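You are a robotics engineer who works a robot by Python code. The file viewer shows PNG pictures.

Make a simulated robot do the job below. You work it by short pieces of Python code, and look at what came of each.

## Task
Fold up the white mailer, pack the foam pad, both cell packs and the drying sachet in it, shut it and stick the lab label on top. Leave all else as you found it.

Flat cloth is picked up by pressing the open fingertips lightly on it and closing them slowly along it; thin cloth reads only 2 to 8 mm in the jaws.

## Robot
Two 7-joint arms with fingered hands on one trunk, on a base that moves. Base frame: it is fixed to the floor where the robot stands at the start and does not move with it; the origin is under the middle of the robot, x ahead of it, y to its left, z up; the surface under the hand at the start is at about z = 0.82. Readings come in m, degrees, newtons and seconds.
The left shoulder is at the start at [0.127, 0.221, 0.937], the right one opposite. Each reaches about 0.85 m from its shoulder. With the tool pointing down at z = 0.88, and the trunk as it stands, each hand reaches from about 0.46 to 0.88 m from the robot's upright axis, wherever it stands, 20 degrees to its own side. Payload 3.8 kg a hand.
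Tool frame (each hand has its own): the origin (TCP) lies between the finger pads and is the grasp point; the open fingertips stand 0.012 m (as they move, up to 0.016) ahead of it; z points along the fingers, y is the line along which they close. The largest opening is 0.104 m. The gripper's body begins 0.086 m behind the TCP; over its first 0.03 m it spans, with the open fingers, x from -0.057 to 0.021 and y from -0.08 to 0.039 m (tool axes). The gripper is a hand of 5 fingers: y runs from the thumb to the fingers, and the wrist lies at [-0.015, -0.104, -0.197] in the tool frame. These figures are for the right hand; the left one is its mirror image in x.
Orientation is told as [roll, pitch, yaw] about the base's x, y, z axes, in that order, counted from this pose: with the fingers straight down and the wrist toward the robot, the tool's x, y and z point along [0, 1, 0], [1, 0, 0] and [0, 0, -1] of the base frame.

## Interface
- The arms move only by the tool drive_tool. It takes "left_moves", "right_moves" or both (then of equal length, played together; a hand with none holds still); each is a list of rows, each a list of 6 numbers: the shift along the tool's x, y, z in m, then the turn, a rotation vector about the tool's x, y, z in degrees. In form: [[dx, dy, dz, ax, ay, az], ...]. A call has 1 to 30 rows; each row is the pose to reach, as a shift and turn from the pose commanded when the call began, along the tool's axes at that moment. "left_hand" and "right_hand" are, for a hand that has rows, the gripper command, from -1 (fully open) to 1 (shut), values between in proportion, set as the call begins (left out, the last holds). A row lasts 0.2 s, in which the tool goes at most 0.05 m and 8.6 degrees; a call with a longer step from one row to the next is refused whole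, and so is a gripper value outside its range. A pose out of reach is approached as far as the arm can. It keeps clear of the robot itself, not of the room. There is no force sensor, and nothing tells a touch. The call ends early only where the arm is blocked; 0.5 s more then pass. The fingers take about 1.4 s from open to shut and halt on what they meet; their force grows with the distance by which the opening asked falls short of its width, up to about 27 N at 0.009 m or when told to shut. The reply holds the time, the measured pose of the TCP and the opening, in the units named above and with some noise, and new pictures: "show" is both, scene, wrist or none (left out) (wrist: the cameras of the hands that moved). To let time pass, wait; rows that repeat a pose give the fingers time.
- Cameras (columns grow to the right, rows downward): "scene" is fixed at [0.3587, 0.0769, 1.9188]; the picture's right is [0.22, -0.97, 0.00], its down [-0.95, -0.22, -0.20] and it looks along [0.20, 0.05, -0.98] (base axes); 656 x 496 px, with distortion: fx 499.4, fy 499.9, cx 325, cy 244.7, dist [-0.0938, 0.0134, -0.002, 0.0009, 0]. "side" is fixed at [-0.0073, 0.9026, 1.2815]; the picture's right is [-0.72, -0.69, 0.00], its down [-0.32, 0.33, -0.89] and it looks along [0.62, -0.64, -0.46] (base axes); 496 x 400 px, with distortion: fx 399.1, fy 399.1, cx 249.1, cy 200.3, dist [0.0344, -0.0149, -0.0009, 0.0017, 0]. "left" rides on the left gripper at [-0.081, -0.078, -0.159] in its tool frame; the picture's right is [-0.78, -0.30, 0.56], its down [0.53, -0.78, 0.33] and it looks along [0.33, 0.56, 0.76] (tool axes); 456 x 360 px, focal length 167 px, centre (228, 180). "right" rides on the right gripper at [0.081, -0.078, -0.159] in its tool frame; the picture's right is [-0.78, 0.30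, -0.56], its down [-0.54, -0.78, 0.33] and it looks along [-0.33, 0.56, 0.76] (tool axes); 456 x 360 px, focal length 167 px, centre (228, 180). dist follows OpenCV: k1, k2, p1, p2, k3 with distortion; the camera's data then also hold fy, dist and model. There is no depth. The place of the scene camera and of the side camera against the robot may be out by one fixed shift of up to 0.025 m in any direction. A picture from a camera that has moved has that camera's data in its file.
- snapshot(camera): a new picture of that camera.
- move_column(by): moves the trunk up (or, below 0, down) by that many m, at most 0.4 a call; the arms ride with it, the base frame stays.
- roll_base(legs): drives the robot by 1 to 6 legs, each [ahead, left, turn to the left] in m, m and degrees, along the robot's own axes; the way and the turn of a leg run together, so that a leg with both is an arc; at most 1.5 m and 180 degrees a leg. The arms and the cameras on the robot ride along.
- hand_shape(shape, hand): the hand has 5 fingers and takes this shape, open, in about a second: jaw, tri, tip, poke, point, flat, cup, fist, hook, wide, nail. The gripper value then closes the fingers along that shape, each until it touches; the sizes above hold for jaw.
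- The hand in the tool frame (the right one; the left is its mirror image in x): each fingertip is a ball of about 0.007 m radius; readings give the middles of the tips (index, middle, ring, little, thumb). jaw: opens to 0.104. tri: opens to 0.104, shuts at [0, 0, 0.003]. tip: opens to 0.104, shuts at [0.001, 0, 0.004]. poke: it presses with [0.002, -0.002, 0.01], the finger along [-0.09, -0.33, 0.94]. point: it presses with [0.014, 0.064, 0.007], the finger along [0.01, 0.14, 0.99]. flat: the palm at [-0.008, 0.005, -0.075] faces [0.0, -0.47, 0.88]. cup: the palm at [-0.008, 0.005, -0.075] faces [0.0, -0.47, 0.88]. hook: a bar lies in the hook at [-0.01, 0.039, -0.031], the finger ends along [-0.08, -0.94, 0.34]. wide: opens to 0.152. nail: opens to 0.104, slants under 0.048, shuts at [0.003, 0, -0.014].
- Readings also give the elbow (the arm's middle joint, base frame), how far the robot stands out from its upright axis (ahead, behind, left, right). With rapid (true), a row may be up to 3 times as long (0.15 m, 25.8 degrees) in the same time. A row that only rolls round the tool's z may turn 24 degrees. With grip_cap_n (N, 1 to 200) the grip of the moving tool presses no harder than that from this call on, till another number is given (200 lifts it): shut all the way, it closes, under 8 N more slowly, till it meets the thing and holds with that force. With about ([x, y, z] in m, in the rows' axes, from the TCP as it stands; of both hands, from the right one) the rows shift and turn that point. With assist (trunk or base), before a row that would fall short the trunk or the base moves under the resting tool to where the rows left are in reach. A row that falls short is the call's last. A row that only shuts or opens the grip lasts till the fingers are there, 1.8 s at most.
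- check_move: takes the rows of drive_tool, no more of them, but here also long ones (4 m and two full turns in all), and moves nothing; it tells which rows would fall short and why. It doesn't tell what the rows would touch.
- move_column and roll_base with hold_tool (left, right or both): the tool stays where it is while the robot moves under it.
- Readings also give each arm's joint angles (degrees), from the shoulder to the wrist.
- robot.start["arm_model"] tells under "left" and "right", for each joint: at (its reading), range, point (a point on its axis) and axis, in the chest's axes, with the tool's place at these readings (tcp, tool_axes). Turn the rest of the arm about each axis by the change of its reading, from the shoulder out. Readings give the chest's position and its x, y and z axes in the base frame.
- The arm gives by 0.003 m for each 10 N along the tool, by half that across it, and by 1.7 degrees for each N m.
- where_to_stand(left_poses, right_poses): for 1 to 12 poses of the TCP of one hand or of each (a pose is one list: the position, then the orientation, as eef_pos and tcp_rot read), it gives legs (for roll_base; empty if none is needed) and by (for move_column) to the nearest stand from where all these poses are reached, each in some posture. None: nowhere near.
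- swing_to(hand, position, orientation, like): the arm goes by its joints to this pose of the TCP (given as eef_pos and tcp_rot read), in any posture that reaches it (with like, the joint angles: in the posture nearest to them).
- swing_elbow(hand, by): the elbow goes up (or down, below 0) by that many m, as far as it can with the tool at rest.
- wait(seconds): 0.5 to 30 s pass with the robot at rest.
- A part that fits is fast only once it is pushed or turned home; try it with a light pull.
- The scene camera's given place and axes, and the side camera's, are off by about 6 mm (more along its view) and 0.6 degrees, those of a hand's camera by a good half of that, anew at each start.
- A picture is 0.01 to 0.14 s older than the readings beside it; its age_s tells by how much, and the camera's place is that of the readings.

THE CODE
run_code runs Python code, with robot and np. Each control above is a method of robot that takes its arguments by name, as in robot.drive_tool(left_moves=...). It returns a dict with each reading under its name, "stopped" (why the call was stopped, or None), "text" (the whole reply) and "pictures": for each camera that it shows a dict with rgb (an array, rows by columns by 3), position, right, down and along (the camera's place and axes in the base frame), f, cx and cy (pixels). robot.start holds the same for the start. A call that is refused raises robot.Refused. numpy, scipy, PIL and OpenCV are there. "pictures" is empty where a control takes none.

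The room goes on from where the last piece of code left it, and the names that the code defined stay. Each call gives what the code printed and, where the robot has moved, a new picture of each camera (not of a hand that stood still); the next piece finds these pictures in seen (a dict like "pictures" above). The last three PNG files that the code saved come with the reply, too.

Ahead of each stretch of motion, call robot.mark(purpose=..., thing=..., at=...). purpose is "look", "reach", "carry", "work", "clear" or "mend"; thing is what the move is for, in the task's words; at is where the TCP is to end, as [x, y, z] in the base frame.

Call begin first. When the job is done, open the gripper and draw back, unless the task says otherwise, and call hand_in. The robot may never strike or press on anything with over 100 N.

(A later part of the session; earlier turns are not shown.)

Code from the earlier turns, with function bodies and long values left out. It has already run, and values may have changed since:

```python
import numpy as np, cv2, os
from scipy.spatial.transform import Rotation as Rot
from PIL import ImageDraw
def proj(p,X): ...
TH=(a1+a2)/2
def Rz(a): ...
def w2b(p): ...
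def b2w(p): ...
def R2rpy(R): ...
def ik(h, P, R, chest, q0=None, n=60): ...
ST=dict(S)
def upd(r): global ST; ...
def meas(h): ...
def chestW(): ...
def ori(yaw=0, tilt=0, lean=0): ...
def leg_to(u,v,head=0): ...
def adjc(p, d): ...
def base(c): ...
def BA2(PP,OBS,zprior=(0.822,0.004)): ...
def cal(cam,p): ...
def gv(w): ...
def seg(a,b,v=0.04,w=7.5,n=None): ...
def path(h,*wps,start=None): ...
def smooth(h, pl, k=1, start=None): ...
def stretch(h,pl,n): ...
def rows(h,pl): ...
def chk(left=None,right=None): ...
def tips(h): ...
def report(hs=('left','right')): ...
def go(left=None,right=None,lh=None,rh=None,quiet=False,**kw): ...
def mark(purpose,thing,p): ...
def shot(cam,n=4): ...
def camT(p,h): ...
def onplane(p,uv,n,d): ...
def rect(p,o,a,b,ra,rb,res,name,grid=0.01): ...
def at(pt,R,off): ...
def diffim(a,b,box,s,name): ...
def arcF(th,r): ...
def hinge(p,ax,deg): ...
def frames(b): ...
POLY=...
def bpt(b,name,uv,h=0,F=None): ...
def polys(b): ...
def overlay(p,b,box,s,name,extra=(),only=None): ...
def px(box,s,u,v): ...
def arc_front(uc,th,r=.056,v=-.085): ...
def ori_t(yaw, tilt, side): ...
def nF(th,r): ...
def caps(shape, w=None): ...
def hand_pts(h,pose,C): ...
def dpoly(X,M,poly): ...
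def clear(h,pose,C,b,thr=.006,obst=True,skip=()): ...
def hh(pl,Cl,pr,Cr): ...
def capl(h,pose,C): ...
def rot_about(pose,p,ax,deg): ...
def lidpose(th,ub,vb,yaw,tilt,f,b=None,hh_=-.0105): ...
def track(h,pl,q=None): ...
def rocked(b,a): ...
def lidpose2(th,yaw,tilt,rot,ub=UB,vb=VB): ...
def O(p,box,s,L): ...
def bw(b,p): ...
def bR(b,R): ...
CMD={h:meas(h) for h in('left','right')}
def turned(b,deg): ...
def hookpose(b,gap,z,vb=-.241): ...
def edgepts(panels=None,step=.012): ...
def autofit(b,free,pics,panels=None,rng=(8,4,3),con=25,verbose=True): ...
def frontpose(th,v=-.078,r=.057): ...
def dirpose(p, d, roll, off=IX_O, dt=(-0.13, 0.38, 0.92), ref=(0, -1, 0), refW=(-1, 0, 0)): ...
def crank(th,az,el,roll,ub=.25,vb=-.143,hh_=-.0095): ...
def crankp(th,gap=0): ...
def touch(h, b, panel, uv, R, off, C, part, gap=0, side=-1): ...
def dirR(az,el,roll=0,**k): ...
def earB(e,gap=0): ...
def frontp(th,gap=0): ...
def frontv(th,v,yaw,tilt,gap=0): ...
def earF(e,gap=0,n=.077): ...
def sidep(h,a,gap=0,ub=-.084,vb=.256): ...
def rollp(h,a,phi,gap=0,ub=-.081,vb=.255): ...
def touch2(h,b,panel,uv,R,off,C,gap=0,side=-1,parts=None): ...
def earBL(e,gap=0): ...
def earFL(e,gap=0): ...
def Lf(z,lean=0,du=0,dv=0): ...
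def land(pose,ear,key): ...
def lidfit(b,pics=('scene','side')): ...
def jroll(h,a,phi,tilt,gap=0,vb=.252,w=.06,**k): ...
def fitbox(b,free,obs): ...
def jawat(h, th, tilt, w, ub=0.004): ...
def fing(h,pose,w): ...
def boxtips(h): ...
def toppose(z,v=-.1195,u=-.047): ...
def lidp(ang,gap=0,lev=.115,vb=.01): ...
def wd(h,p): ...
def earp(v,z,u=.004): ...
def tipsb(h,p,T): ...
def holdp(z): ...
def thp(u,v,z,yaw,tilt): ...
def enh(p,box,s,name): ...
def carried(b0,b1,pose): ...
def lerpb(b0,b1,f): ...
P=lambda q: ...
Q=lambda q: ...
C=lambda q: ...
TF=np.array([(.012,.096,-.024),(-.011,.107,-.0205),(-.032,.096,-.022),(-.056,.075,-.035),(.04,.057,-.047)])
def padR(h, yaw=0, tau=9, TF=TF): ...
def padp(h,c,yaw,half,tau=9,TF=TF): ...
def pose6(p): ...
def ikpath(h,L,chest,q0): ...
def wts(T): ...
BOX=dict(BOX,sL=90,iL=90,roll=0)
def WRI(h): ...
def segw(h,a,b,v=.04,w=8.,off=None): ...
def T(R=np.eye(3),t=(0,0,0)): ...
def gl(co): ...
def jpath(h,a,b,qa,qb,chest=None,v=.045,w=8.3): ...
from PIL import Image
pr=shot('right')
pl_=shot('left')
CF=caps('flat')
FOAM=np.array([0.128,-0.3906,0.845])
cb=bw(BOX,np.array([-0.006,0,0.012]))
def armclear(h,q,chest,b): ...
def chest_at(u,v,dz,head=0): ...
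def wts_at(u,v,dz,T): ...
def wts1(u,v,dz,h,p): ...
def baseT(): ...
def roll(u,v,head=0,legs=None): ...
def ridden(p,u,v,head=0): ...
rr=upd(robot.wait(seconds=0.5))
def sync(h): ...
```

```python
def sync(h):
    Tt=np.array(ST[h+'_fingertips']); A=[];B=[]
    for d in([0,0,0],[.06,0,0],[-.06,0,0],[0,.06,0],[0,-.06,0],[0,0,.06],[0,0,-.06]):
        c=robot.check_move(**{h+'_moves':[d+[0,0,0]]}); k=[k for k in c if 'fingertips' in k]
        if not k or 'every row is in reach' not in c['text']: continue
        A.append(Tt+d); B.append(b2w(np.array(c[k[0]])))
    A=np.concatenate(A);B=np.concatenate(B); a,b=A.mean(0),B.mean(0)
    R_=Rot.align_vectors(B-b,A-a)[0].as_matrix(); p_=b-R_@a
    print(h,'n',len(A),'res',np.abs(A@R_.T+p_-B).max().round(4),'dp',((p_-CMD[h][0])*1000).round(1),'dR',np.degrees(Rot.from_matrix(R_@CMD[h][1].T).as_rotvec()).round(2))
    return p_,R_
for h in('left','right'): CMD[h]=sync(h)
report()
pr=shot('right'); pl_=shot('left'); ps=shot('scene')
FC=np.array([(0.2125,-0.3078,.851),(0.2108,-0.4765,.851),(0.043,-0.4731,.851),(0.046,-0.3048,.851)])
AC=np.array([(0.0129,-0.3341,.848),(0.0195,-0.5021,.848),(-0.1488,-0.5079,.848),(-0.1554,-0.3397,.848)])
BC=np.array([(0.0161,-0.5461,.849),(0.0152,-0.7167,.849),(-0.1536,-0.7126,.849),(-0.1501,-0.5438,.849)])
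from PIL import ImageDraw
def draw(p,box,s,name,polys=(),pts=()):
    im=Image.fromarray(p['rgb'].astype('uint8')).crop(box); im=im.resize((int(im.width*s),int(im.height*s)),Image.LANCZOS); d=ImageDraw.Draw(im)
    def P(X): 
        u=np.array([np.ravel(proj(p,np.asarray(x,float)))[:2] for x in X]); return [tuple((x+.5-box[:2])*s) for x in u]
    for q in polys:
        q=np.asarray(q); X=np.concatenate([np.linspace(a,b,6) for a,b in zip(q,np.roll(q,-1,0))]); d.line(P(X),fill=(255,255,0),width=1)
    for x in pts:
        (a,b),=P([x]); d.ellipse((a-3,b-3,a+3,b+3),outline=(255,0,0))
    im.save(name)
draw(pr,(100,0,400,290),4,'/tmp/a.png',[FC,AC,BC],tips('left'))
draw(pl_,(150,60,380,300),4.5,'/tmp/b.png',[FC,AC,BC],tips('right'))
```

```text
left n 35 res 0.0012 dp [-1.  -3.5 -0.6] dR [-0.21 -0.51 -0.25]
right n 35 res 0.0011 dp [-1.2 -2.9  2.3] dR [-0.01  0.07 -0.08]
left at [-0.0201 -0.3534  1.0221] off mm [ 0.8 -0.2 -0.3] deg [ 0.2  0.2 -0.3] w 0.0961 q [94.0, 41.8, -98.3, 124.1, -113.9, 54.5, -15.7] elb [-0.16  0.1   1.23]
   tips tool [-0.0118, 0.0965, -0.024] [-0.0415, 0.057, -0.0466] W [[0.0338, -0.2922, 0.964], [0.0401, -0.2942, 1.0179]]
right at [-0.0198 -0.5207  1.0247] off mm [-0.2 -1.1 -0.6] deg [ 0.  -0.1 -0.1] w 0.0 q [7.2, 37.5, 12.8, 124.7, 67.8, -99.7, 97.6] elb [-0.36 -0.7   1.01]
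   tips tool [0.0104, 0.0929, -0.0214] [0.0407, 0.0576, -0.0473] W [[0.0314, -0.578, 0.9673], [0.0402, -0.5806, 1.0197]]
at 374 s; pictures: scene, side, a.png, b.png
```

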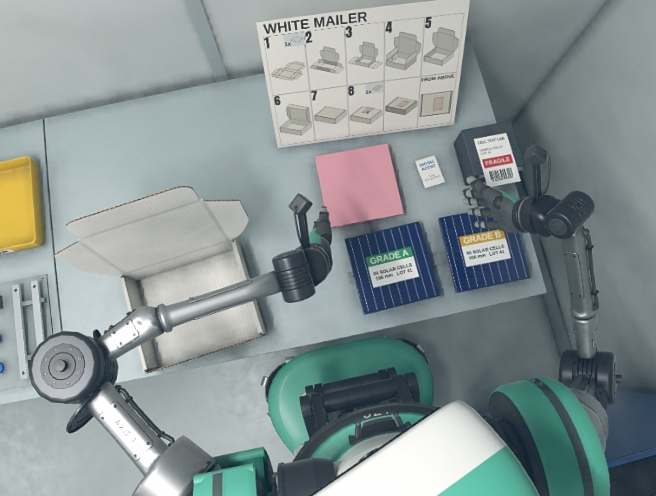

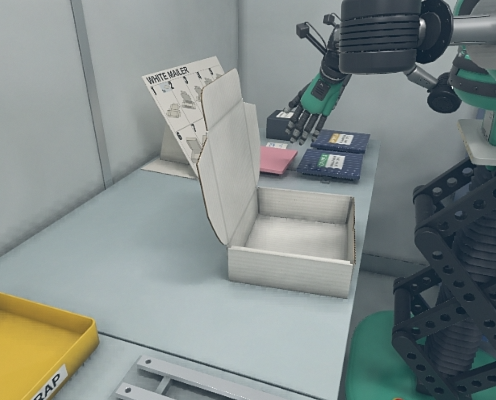

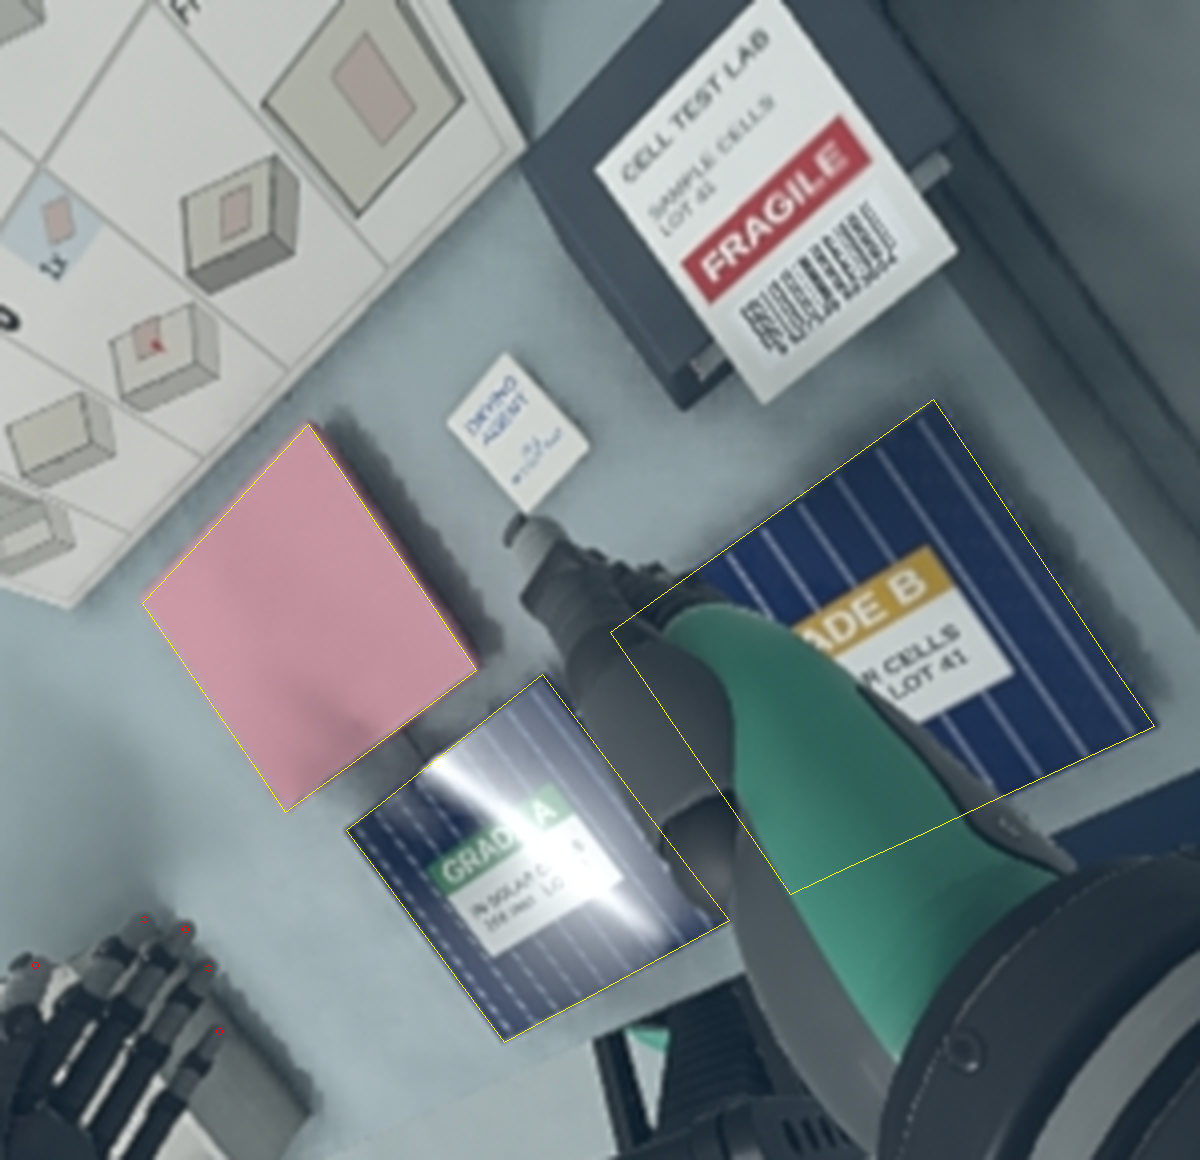

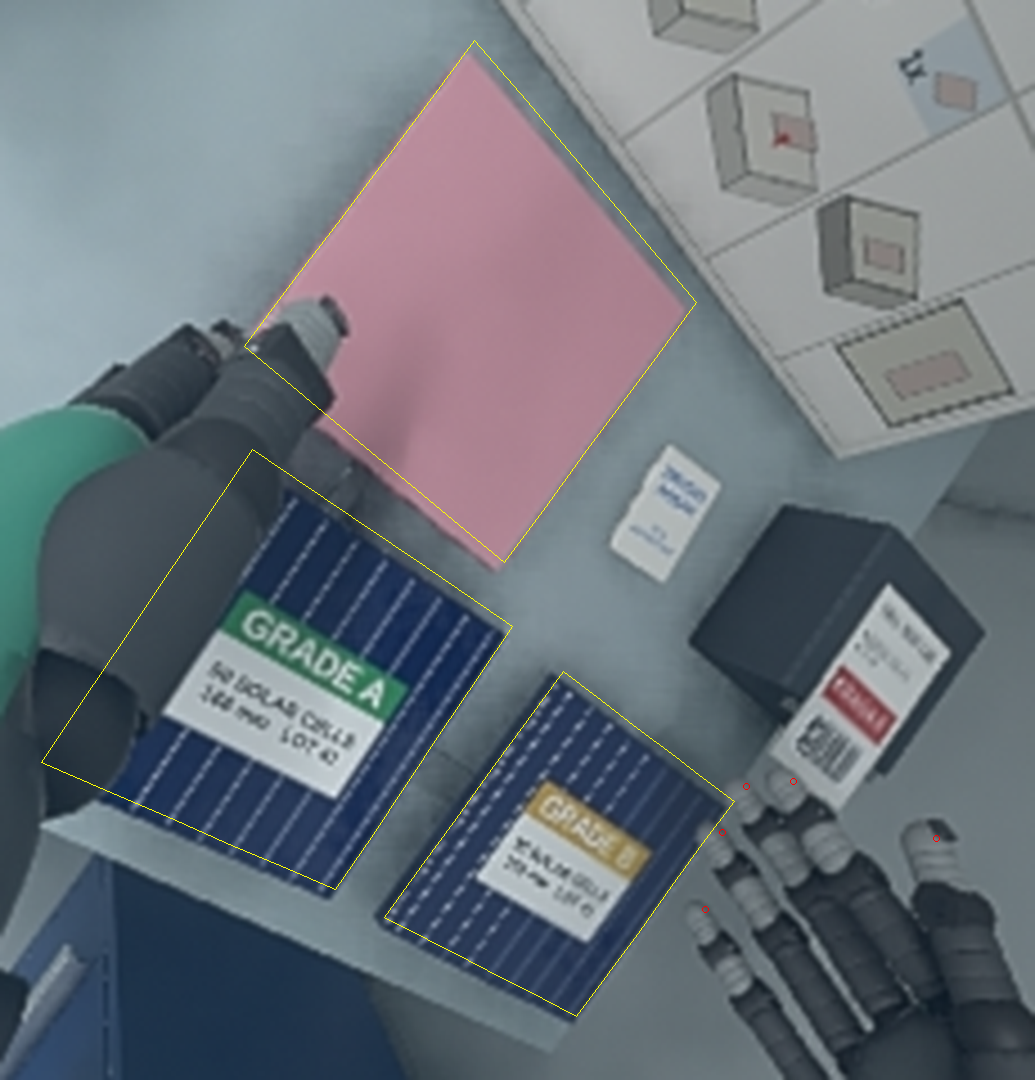

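```python
def curTF(h): return np.array(ST[h+'_fingertips'])*[(-1 if h=='left' else 1),1,1]
TFh={h:curTF(h) for h in('left','right')}
def pad(h,c,yaw,half,tau=9): return padp(h,c,yaw,half,tau,TFh[h])
FOAM=np.array([0.127,-0.3906,0.8455]); FY=-0.9
P={}
for h in('left','right'):
    a=pad(h,FOAM+[-.01,0,.04],FY,.108); b=pad(h,FOAM,FY,.099)
    P[h]=seg(CMD[h],a,n=5)+seg(a,b,n=3)
    P[h]=smooth(h,P[h],1)
    print(h,[clear(h,p,CF,BOX,thr=.012) for p in P[h]])
    print((b[0]+np.array(ST[h+'_fingertips'])@b[1].T).round(4))
chk(P['left'],P['right'])
```

```text
left [{}, {}, {}, {}, {}, {}, {'finger/foam': 7}, {'finger/foam': 3}]
[[ 0.157  -0.2927  0.8645]
 [ 0.1407 -0.2918  0.8455]
 [ 0.1165 -0.2914  0.8455]
 [ 0.0858 -0.2901  0.858 ]
 [ 0.1646 -0.2899  0.9182]]
right [{}, {}, {}, {}, {}, {}, {'finger/foam': 6}, {'finger/foam': 1}]
[[ 0.1511 -0.4878  0.8664]
 [ 0.1374 -0.4898  0.8455]
 [ 0.1135 -0.4894  0.8455]
 [ 0.0829 -0.4852  0.8598]
 [ 0.1605 -0.4976  0.9179]]
left every row is in reach
left fingertips at the last pose, as now bent (base frame): [[0.703, 0.183, 0.864], [0.688, 0.177, 0.845], [0.666, 0.167, 0.844], [0.637, 0.155, 0.858], [0.708, 0.188, 0.918]]
right every row is in reach
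right fingertips at the last pose, as now bent (base frame): [[0.781, 0.003, 0.866], [0.769, -0.005, 0.846], [0.746, -0.014, 0.846], [0.716, -0.024, 0.86], [0.793, -0.002, 0.918]]
at 374 s; pictures: scene, side
```

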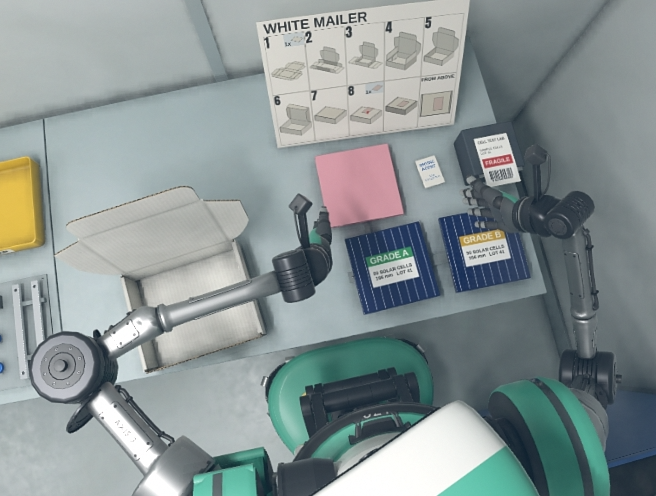

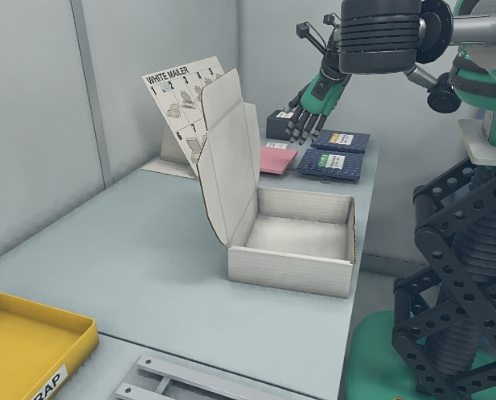

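```python
TF[:]=np.array([[0.011,0.095,-0.023],[-0.011,0.1062,-0.020],[-0.0325,0.0965,-0.0225],[-0.055,0.075,-0.035],[0.041,0.057,-0.047]])
TFh={h:TF.copy() for h in('left','right')}
P={}
for h in('left','right'):
    a=pad(h,FOAM+[-.01,0,.04],FY,.109); b=pad(h,FOAM,FY,.100)
    P[h]=smooth(h,seg(CMD[h],a,n=5)+seg(a,b,n=3),1)
    print((b[0]+np.array(ST[h+'_fingertips'])@b[1].T).round(4))
mark('reach','foam pad',P['right'][-1][0])
go(P['left'],P['right'])
for h in('left','right'): print(h,tips(h).round(4).tolist(),ST[h+'_fingertips'])
pr=shot('right'); pl_=shot('left'); pd=shot('side')
draw(pr,(100,20,340,260),4.5,'/tmp/a.png',[FC],tips('left'))
draw(pl_,(130,40,370,280),4.5,'/tmp/b.png',[FC],tips('right'))
draw(pd,(220,90,340,200),8,'/tmp/c.png',[FC],tips('left'))
```

```text
[[ 0.1567 -0.2939  0.8644]
 [ 0.1402 -0.2908  0.8457]
 [ 0.1162 -0.2883  0.846 ]
 [ 0.0859 -0.2847  0.8589]
 [ 0.165  -0.2939  0.9181]]
[[ 0.1512 -0.4844  0.8656]
 [ 0.1381 -0.4898  0.8448]
 [ 0.1144 -0.4929  0.8448]
 [ 0.0833 -0.4923  0.8588]
 [ 0.1614 -0.4894  0.9176]]
t 376.2
left at [ 0.108  -0.3556  0.9251] off mm [-0.1  0.1 -1.2] deg [0.2 0.2 0. ] w 0.0961 q [83.6, 29.3, -100.1, 89.2, -104.6, 41.7, -37.2] elb [-0.14  0.04  1.18]
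   tips tool [-0.0118, 0.0965, -0.024] [-0.0415, 0.057, -0.0466] W [[0.1563, -0.2935, 0.8632], [0.1649, -0.2937, 0.9168]]
right at [ 0.1073 -0.4247  0.9268] off mm [0.3 0.2 0.5] deg [-0.2  0.1 -0.2] w 0.0 q [25.5, 24.7, -14.1, 97.2, 49.1, -83.5, 99.6] elb [-0.28 -0.63  0.99]
   tips tool [0.0104, 0.0929, -0.0214] [0.0407, 0.0576, -0.0473] W [[0.1512, -0.4846, 0.8662], [0.1615, -0.4895, 0.9182]]
left [[0.1563, -0.2935, 0.8632], [0.1398, -0.2904, 0.8445], [0.1158, -0.2879, 0.845], [0.0855, -0.2844, 0.858], [0.1649, -0.2937, 0.9168]] [[-0.0118, 0.0965, -0.024], [0.0111, 0.106, -0.0201], [0.033, 0.0968, -0.0247], [0.0555, 0.0754, -0.0363], [-0.0415, 0.057, -0.0466]]
right [[0.1512, -0.4846, 0.8662], [0.138, -0.4899, 0.8454], [0.1144, -0.493, 0.8455], [0.0833, -0.4922, 0.8596], [0.1615, -0.4895, 0.9182]] [[0.0104, 0.0929, -0.0214], [-0.0105, 0.1066, -0.0187], [-0.0322, 0.0985, -0.0243], [-0.0546, 0.0745, -0.0336], [0.0407, 0.0576, -0.0473]]
at 376 s; pictures: scene, right, left, side, a.png, b.png, c.png
```

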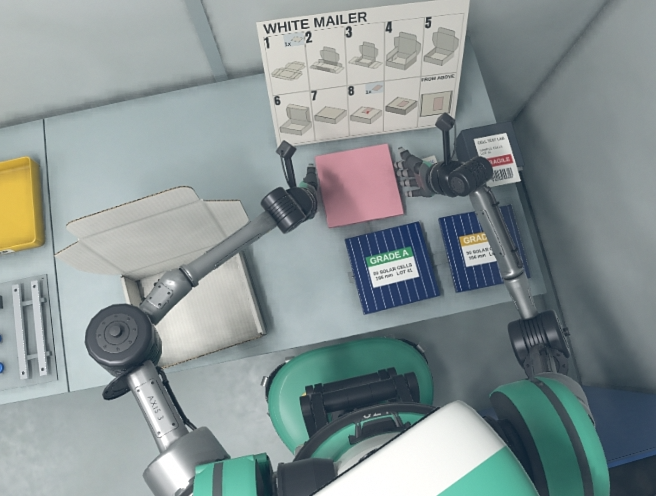

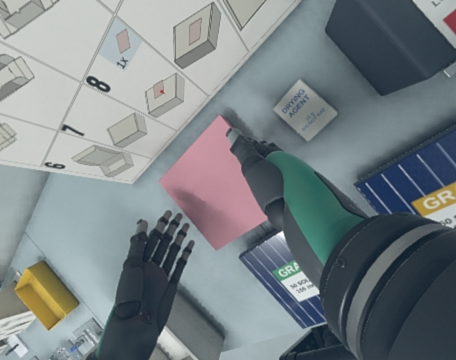

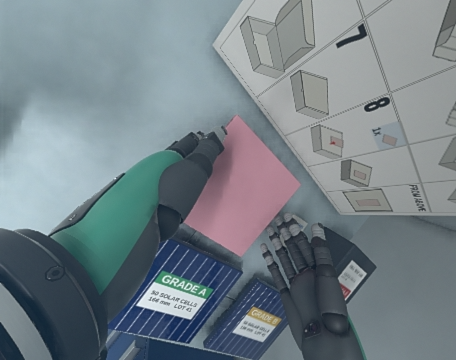

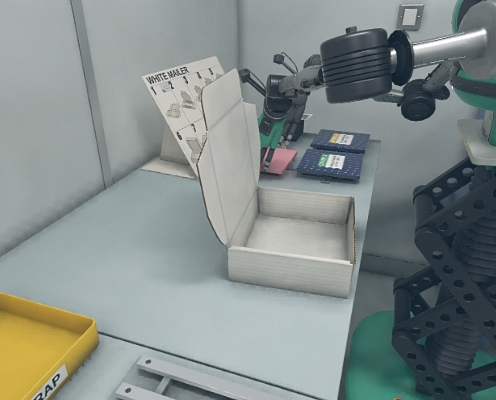

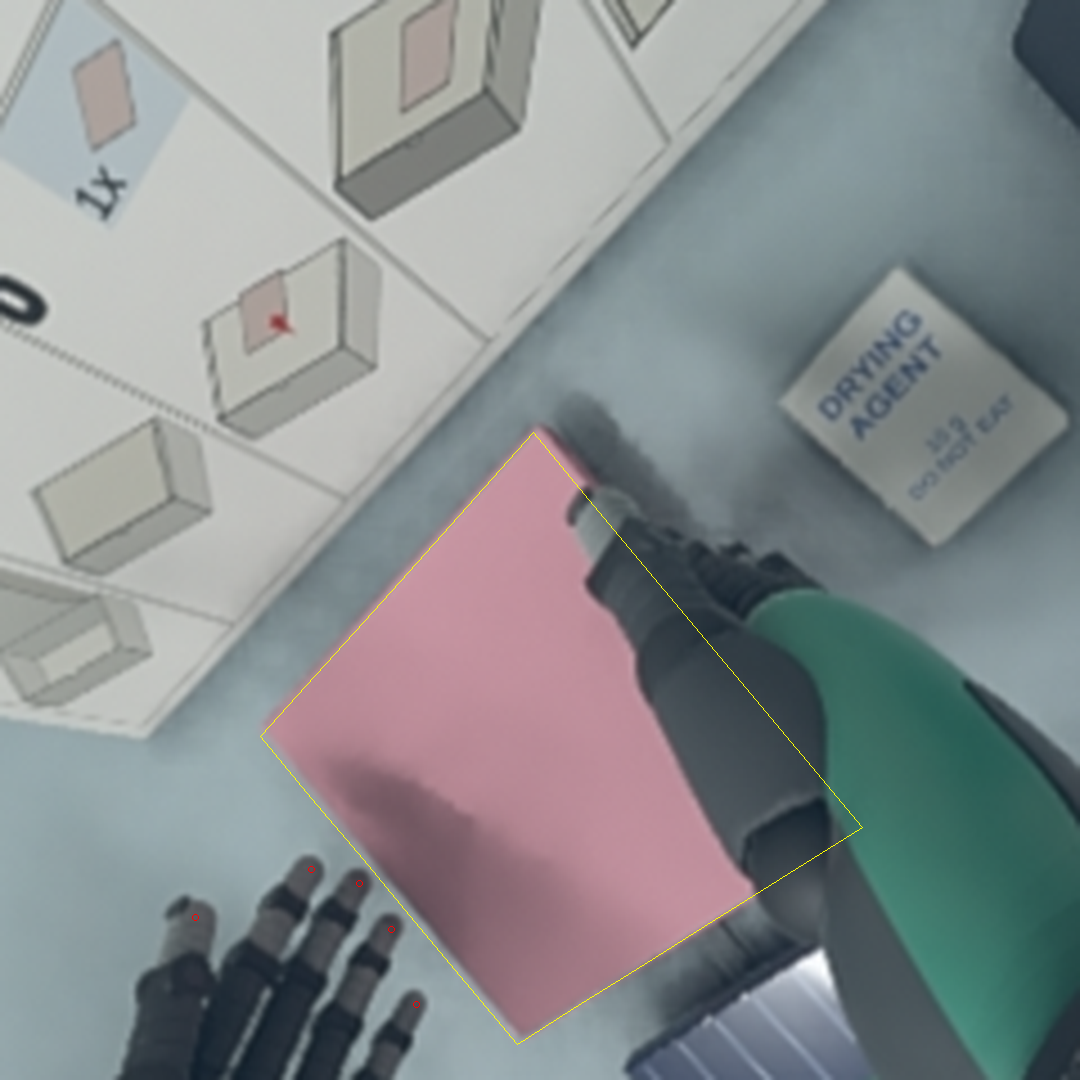

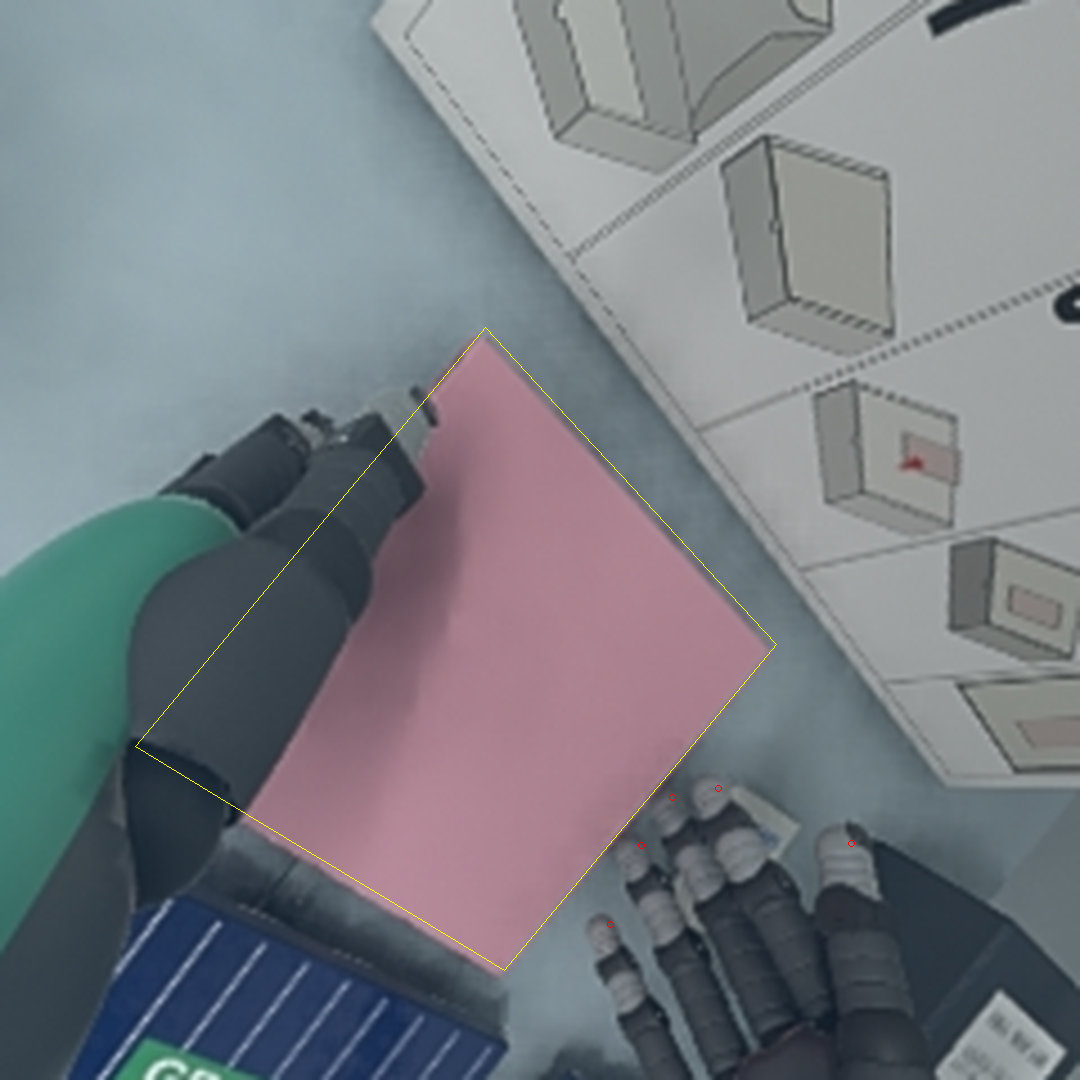

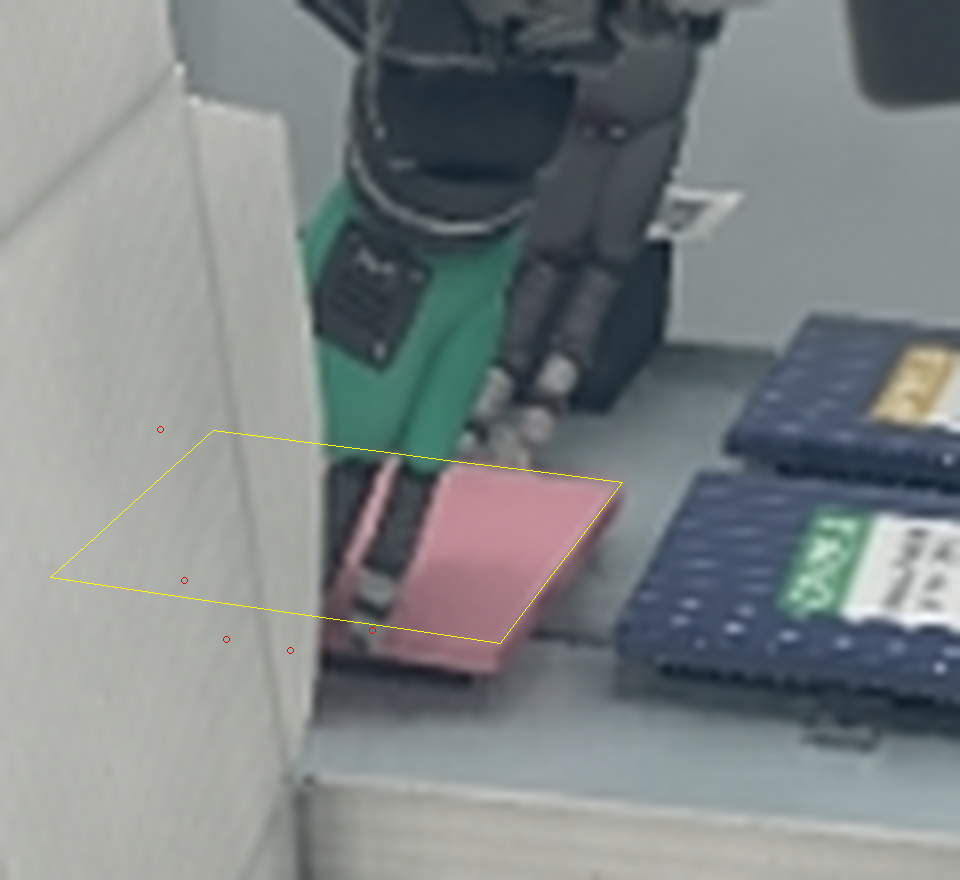

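```python
def both(c,yaw,half,tau=9): return {h:pad(h,c,yaw,half,tau) for h in('left','right')}
def padpath(*wps):
    # wps: (centre,yaw,half,n)
    P={h:[] for h in('left','right')}; cur={h:CMD[h] for h in P}
    for c,yaw,half,n in wps:
        for h in P:
            P[h]+=seg(cur[h],pad(h,c,yaw,half),n=n); cur[h]=P[h][-1]
    return P
def prt():
    for h in('left','right'): print(h,tips(h)[:4].round(4).tolist(),'\n    defl',((curTF(h)-TF)[:4]*1000).round(1).tolist())
FOAM=np.array([0.127,-0.391,0.845])
P=padpath((FOAM,FY,.093,1),(FOAM,FY,.085,3))
mark('reach','foam pad',P['right'][-1][0])
go(P['left'],P['right']); prt()
```

```text
t 377.4
left at [ 0.1088 -0.3711  0.9245] off mm [ 1.   0.1 -1.3] deg [0.7 0.2 0.1] w 0.0961 q [83.6, 26.7, -100.0, 87.9, -106.0, 42.6, -35.1] elb [-0.14  0.03  1.18]
   tips tool [-0.0118, 0.0965, -0.024] [-0.0415, 0.057, -0.0466] W [[0.1571, -0.3084, 0.8632], [0.1656, -0.309, 0.9168]]
right at [ 0.1084 -0.4123  0.9263] off mm [ 1.2 -2.1  0.5] deg [-0.6  0.1 -0.6] w 0.0 q [26.3, 23.5, -15.6, 97.3, 47.3, -83.6, 101.2] elb [-0.27 -0.62  0.99]
   tips tool [0.0104, 0.0929, -0.0214] [0.0407, 0.0576, -0.0473] W [[0.152, -0.4729, 0.8661], [0.1622, -0.4775, 0.9181]]
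left [[0.1571, -0.3084, 0.8632], [0.1409, -0.3032, 0.8437], [0.1172, -0.3018, 0.844], [0.0862, -0.2993, 0.858]] 
    defl [[0.8, 1.5, -1.0], [-0.4, 1.4, -1.4], [-0.4, 1.7, -2.4], [-0.5, 0.4, -1.3]]
right [[0.152, -0.4729, 0.8661], [0.1391, -0.4827, 0.8452], [0.1144, -0.4832, 0.8446], [0.0841, -0.4802, 0.8595]] 
    defl [[-0.6, -2.1, 1.6], [0.4, 2.7, -2.4], [-0.8, 3.3, -3.3], [0.4, -0.5, 1.4]]
at 377 s; pictures: scene, right, left, side
```

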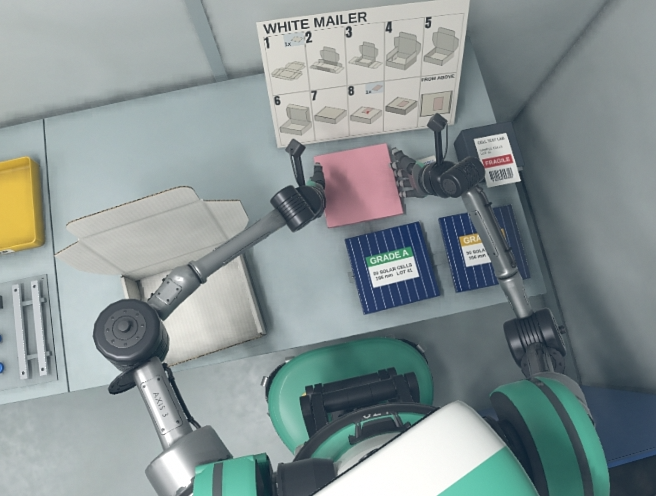

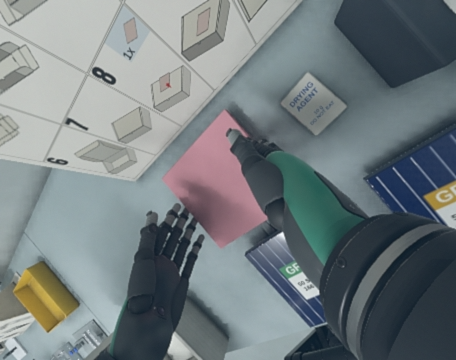

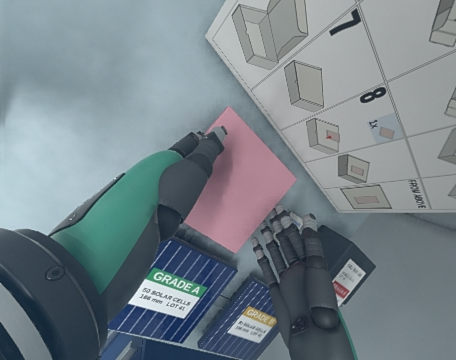

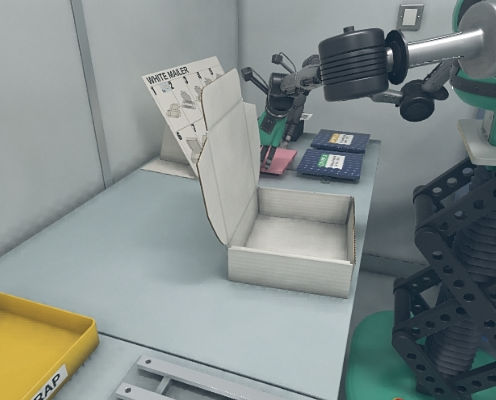

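```python
def item_pts(c,yaw,h=.084,t=.012):
    s=np.linspace(-h,h,15); E=np.r_[np.c_[s,s*0+h],np.c_[s,s*0-h],np.c_[s*0+h,s],np.c_[s*0-h,s]]
    X=np.r_[np.c_[E,np.full(len(E),t/2)],np.c_[E,np.full(len(E),-t/2)]]
    return np.asarray(c)+X@Rz(np.radians(yaw)).T
def item_clear(c,yaw,b=None,thr=.03):
    b=b or BOX; F=frames(b); X=item_pts(c,yaw); o={k:round(dpoly(X,F[k],p).min()*1000) for k,p in POLY.items()}
    return {k:v for k,v in o.items() if v<thr*1000 and k[0] not in 'eo'}
c1=np.array([0.0,-.36,.925]); HF=.0835
P=padpath((FOAM+[0,0,.008],FY,HF,2),(FOAM+[-.015,0,.045],FY,HF,3),(c1,6.4,HF,7))
for h in P: P[h]=P[h][:2]+smooth(h,P[h][2:],1,start=P[h][1])
chk(P['left'],P['right'])
D=np.array([-.52+.4323,-.05+.2962,0])
for t in np.linspace(0,1,9):
    c=c1+D*t; print(c.round(3),item_clear(c,6.4),[clear(h,pad(h,c,6.4,HF),CF,BOX,thr=.03,obst=False) for h in('left','right')])
print(wts_at(-.52,-.05,0,[(c1+D,6.4),(cb+[0,0,.09],6.6),(cb,6.6)]))
```

```text
left every row is in reach
left fingertips at the last pose, as now bent (base frame): [[0.571, 0.139, 0.944], [0.555, 0.136, 0.924], [0.534, 0.124, 0.925], [0.507, 0.11, 0.939], [0.578, 0.144, 0.998]]
right every row is in reach
right fingertips at the last pose, as now bent (base frame): [[0.652, 0.004, 0.945], [0.645, -0.012, 0.923], [0.625, -0.025, 0.923], [0.597, -0.04, 0.938], [0.662, 0.005, 0.997]]
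[ 0.    -0.36   0.925] {} [{}, {}]
[-0.011 -0.329  0.925] {} [{}, {}]
[-0.022 -0.298  0.925] {} [{}, {}]
[-0.033 -0.268  0.925] {} [{}, {}]
[-0.044 -0.237  0.925] {'dR': 27} [{}, {}]
[-0.055 -0.206  0.925] {'sR': 26} [{'finger/oR': 25, 'finger/sR': 24, 'finger/iR': 27}, {}]
[-0.066 -0.175  0.925] {'F': 28, 'sR': 26, 'iR': 27} [{'finger/sR': 28, 'finger/iR': 28}, {}]
[-0.077 -0.145  0.925] {'F': 29, 'sR': 26, 'iR': 27} [{}, {}]
[-0.088 -0.114  0.925] {'F': 28, 'sR': 26, 'iR': 27} [{}, {}]
legs: [] by: 0.0
at 377 s; pictures: scene, side
```

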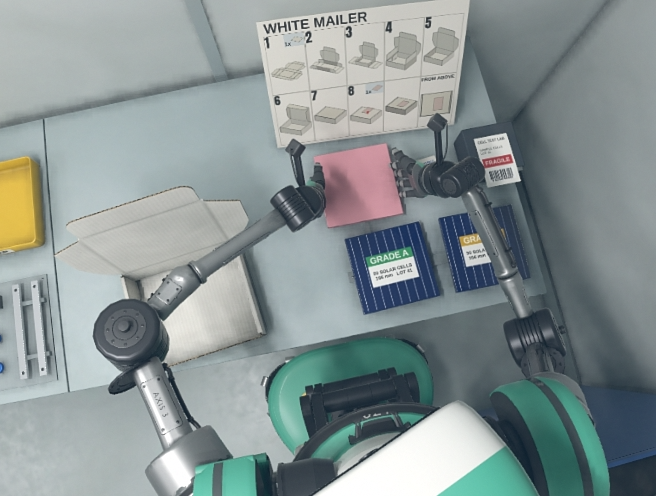

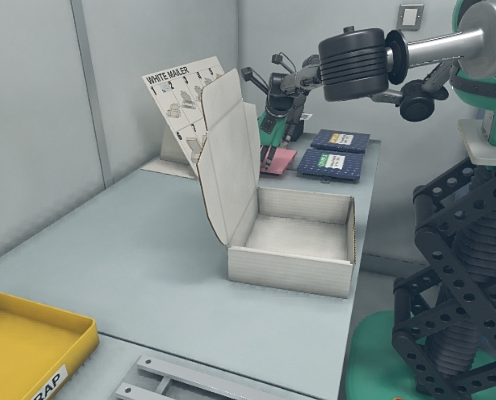

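```python
mark('carry','foam pad',P['right'][-1][0])
go(P['left'][:3],P['right'][:3]); prt()
cz=np.mean([tips(h)[1:3].mean(0) for h in('left','right')],0); print(cz)
pr=shot('right'); pd=shot('side')
FCn=FC+(cz-[0.1279,-0.3927,0.8444])
draw(pr,(100,20,340,260),4,'/tmp/a.png',[FCn],tips('left'))
draw(pd,(220,90,340,200),8,'/tmp/c.png',[FCn],tips('left'))
```

```text
t 378.7
left at [ 0.1038 -0.3685  0.9443] off mm [ 1.   4.1 -1.9] deg [1.1 0.2 0.3] w 0.0961 q [85.5, 27.9, -99.3, 90.9, -105.8, 45.0, -33.5] elb [-0.14  0.04  1.19]
   tips tool [-0.0118, 0.0965, -0.024] [-0.0415, 0.057, -0.0466] W [[0.1518, -0.3052, 0.8834], [0.1604, -0.3062, 0.9371]]
right at [ 0.1048 -0.4122  0.946 ] off mm [ 2.5 -3.4 -0.2] deg [-0.7 -0.2 -0.6] w 0.0 q [27.0, 23.9, -15.1, 99.9, 47.7, -86.1, 102.9] elb [-0.27 -0.63  1.  ]
   tips tool [0.011, 0.0941, -0.0216] [0.0407, 0.0576, -0.0473] W [[0.1496, -0.4736, 0.8855], [0.1586, -0.4774, 0.9383]]
left [[0.1518, -0.3052, 0.8834], [0.1356, -0.2999, 0.864], [0.1119, -0.2987, 0.8643], [0.081, -0.2963, 0.8784]] 
    defl [[0.8, 1.5, -1.0], [-0.4, 1.4, -1.4], [-0.4, 1.7, -2.4], [-0.5, 0.4, -1.3]]
right [[0.1496, -0.4736, 0.8855], [0.1344, -0.4812, 0.866], [0.1114, -0.4805, 0.8646], [0.0807, -0.4803, 0.8793]] 
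    defl [[0.0, -0.9, 1.4], [-0.5, 0.8, -1.5], [-0.4, 2.1, -0.8], [0.4, -0.5, 1.4]]
[ 0.12329852 -0.39008864  0.8647073 ]
at 379 s; pictures: scene, right, left, side, a.png, c.png
```

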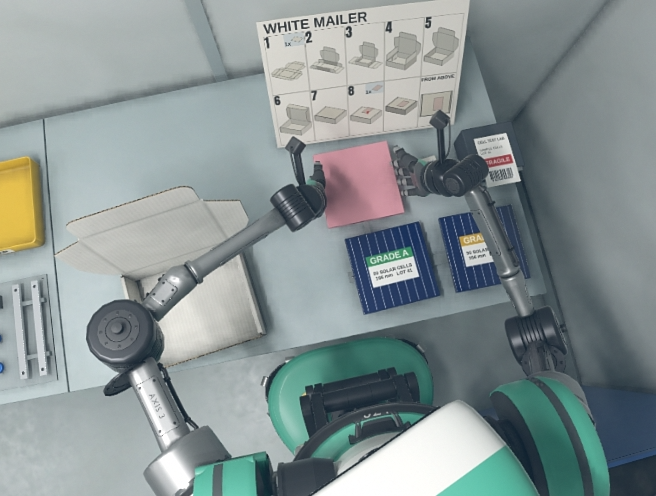

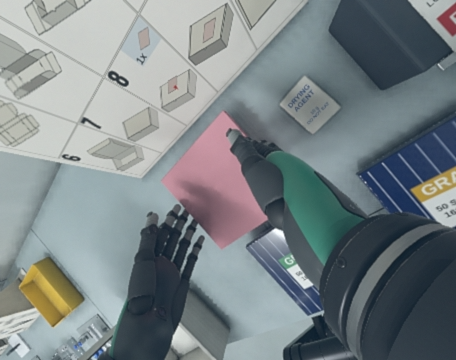

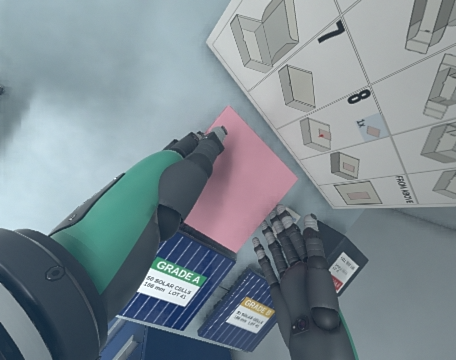

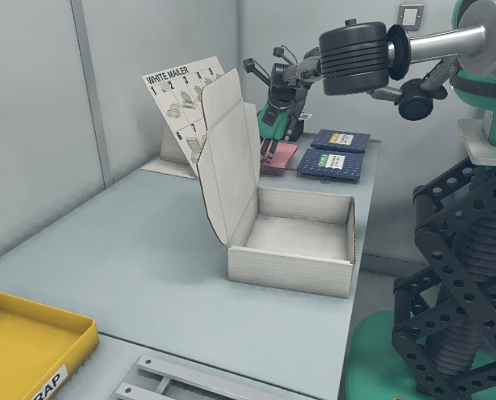

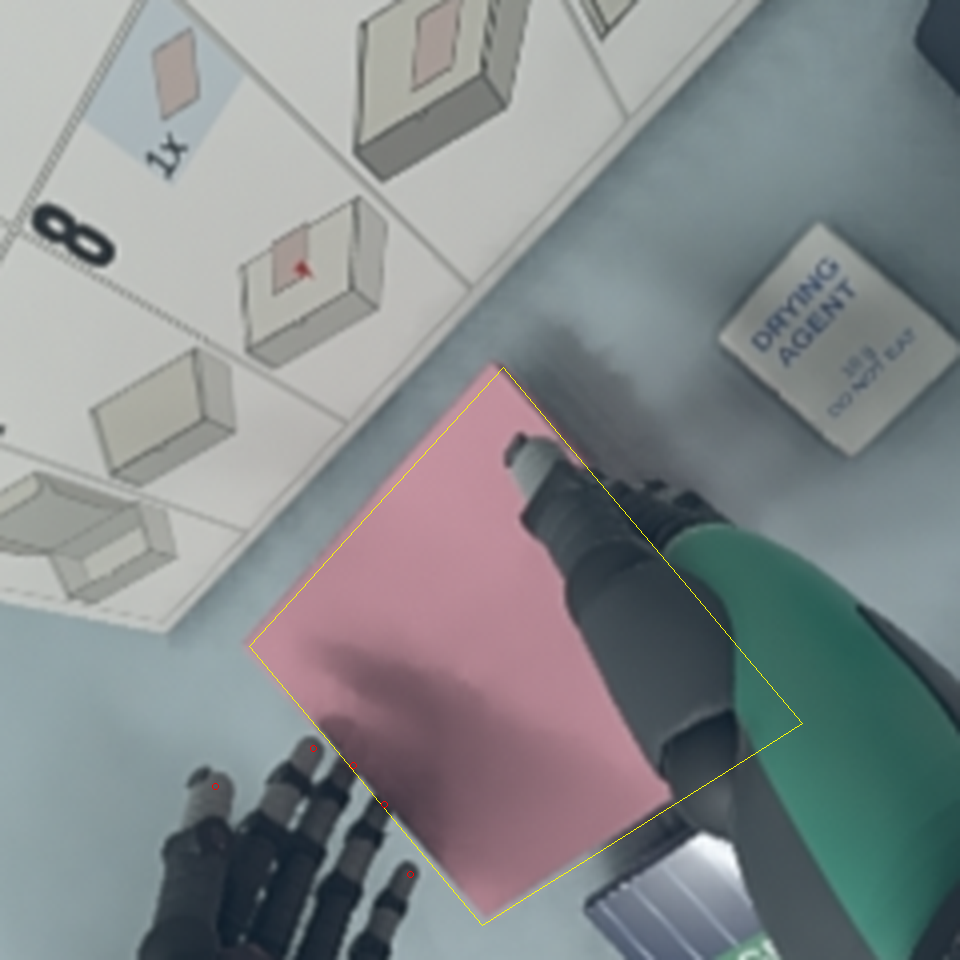

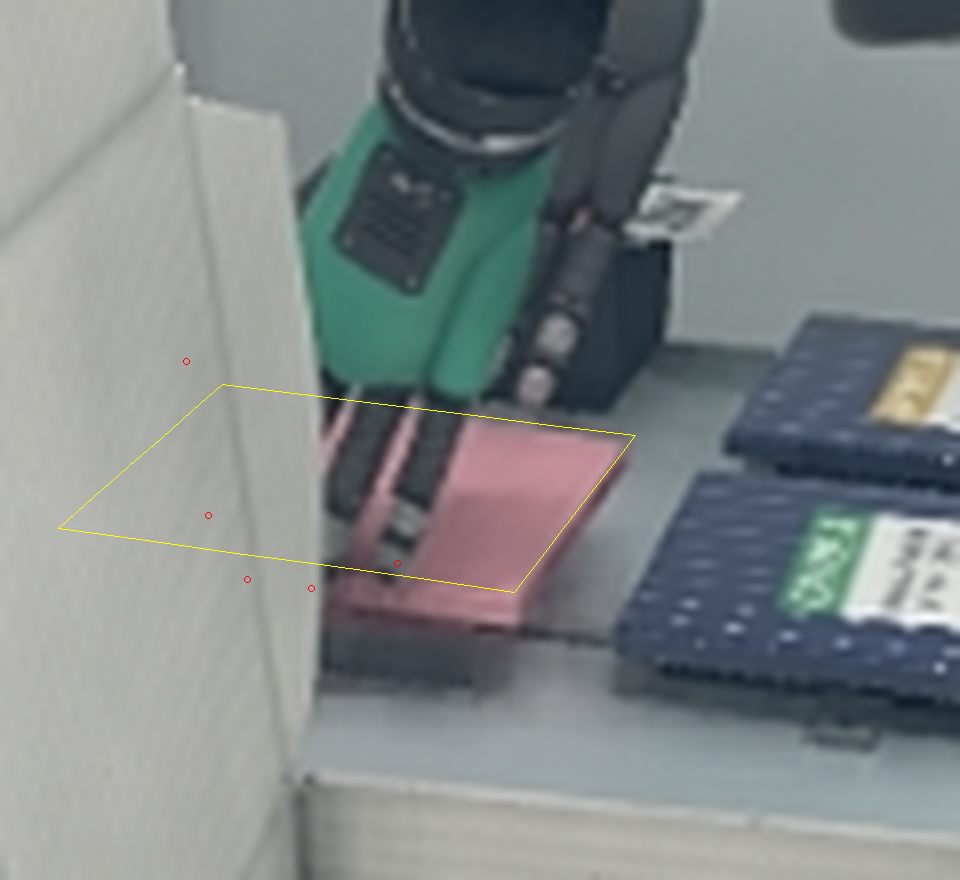

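```python
ok=go(P['left'][3:],P['right'][3:]); prt()
def tipgap(): 
    a,b=tips('left'),tips('right'); return np.linalg.norm(a[1:3]-b[1:3],axis=1).round(4)
print(tipgap())
```

```text
t 381.0
left at [-0.021  -0.3403  1.0039] off mm [ 0.4  3.9 -1.9] deg [1.1 0.4 0.4] w 0.0961 q [90.8, 42.1, -98.7, 126.6, -121.6, 58.5, -1.4] elb [-0.17  0.1   1.22]
   tips tool [-0.0118, 0.0965, -0.024] [-0.0415, 0.057, -0.0466] W [[0.0184, -0.2712, 0.943], [0.0271, -0.2712, 0.9967]]
right at [-0.0161 -0.3845  1.0063] off mm [ 1.3 -4.4  0.5] deg [-0.9  0.  -0.9] w 0.0 q [16.6, 27.9, -11.2, 127.2, 53.0, -98.1, 111.5] elb [-0.32 -0.65  0.99]
   tips tool [0.011, 0.0941, -0.0216] [0.0407, 0.0576, -0.0473] W [[0.0355, -0.4403, 0.9458], [0.0452, -0.4427, 0.9984]]
left [[0.0184, -0.2712, 0.943], [0.0023, -0.2693, 0.9231], [-0.0214, -0.2712, 0.9244], [-0.053, -0.2716, 0.938]] 
    defl [[0.8, 1.5, -1.0], [0.0, 1.4, 0.0], [0.4, 0.9, -1.4], [-0.5, 0.4, -1.3]]
right [[0.0355, -0.4403, 0.9458], [0.0212, -0.4497, 0.9263], [-0.0016, -0.4533, 0.926], [-0.0321, -0.4553, 0.94]] 
    defl [[0.0, -0.9, 1.4], [-0.5, 0.8, -1.5], [-0.2, 2.0, -2.5], [0.4, -0.5, 1.4]]
[0.1814 0.1832]
at 381 s; pictures: scene, right, left, side
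```

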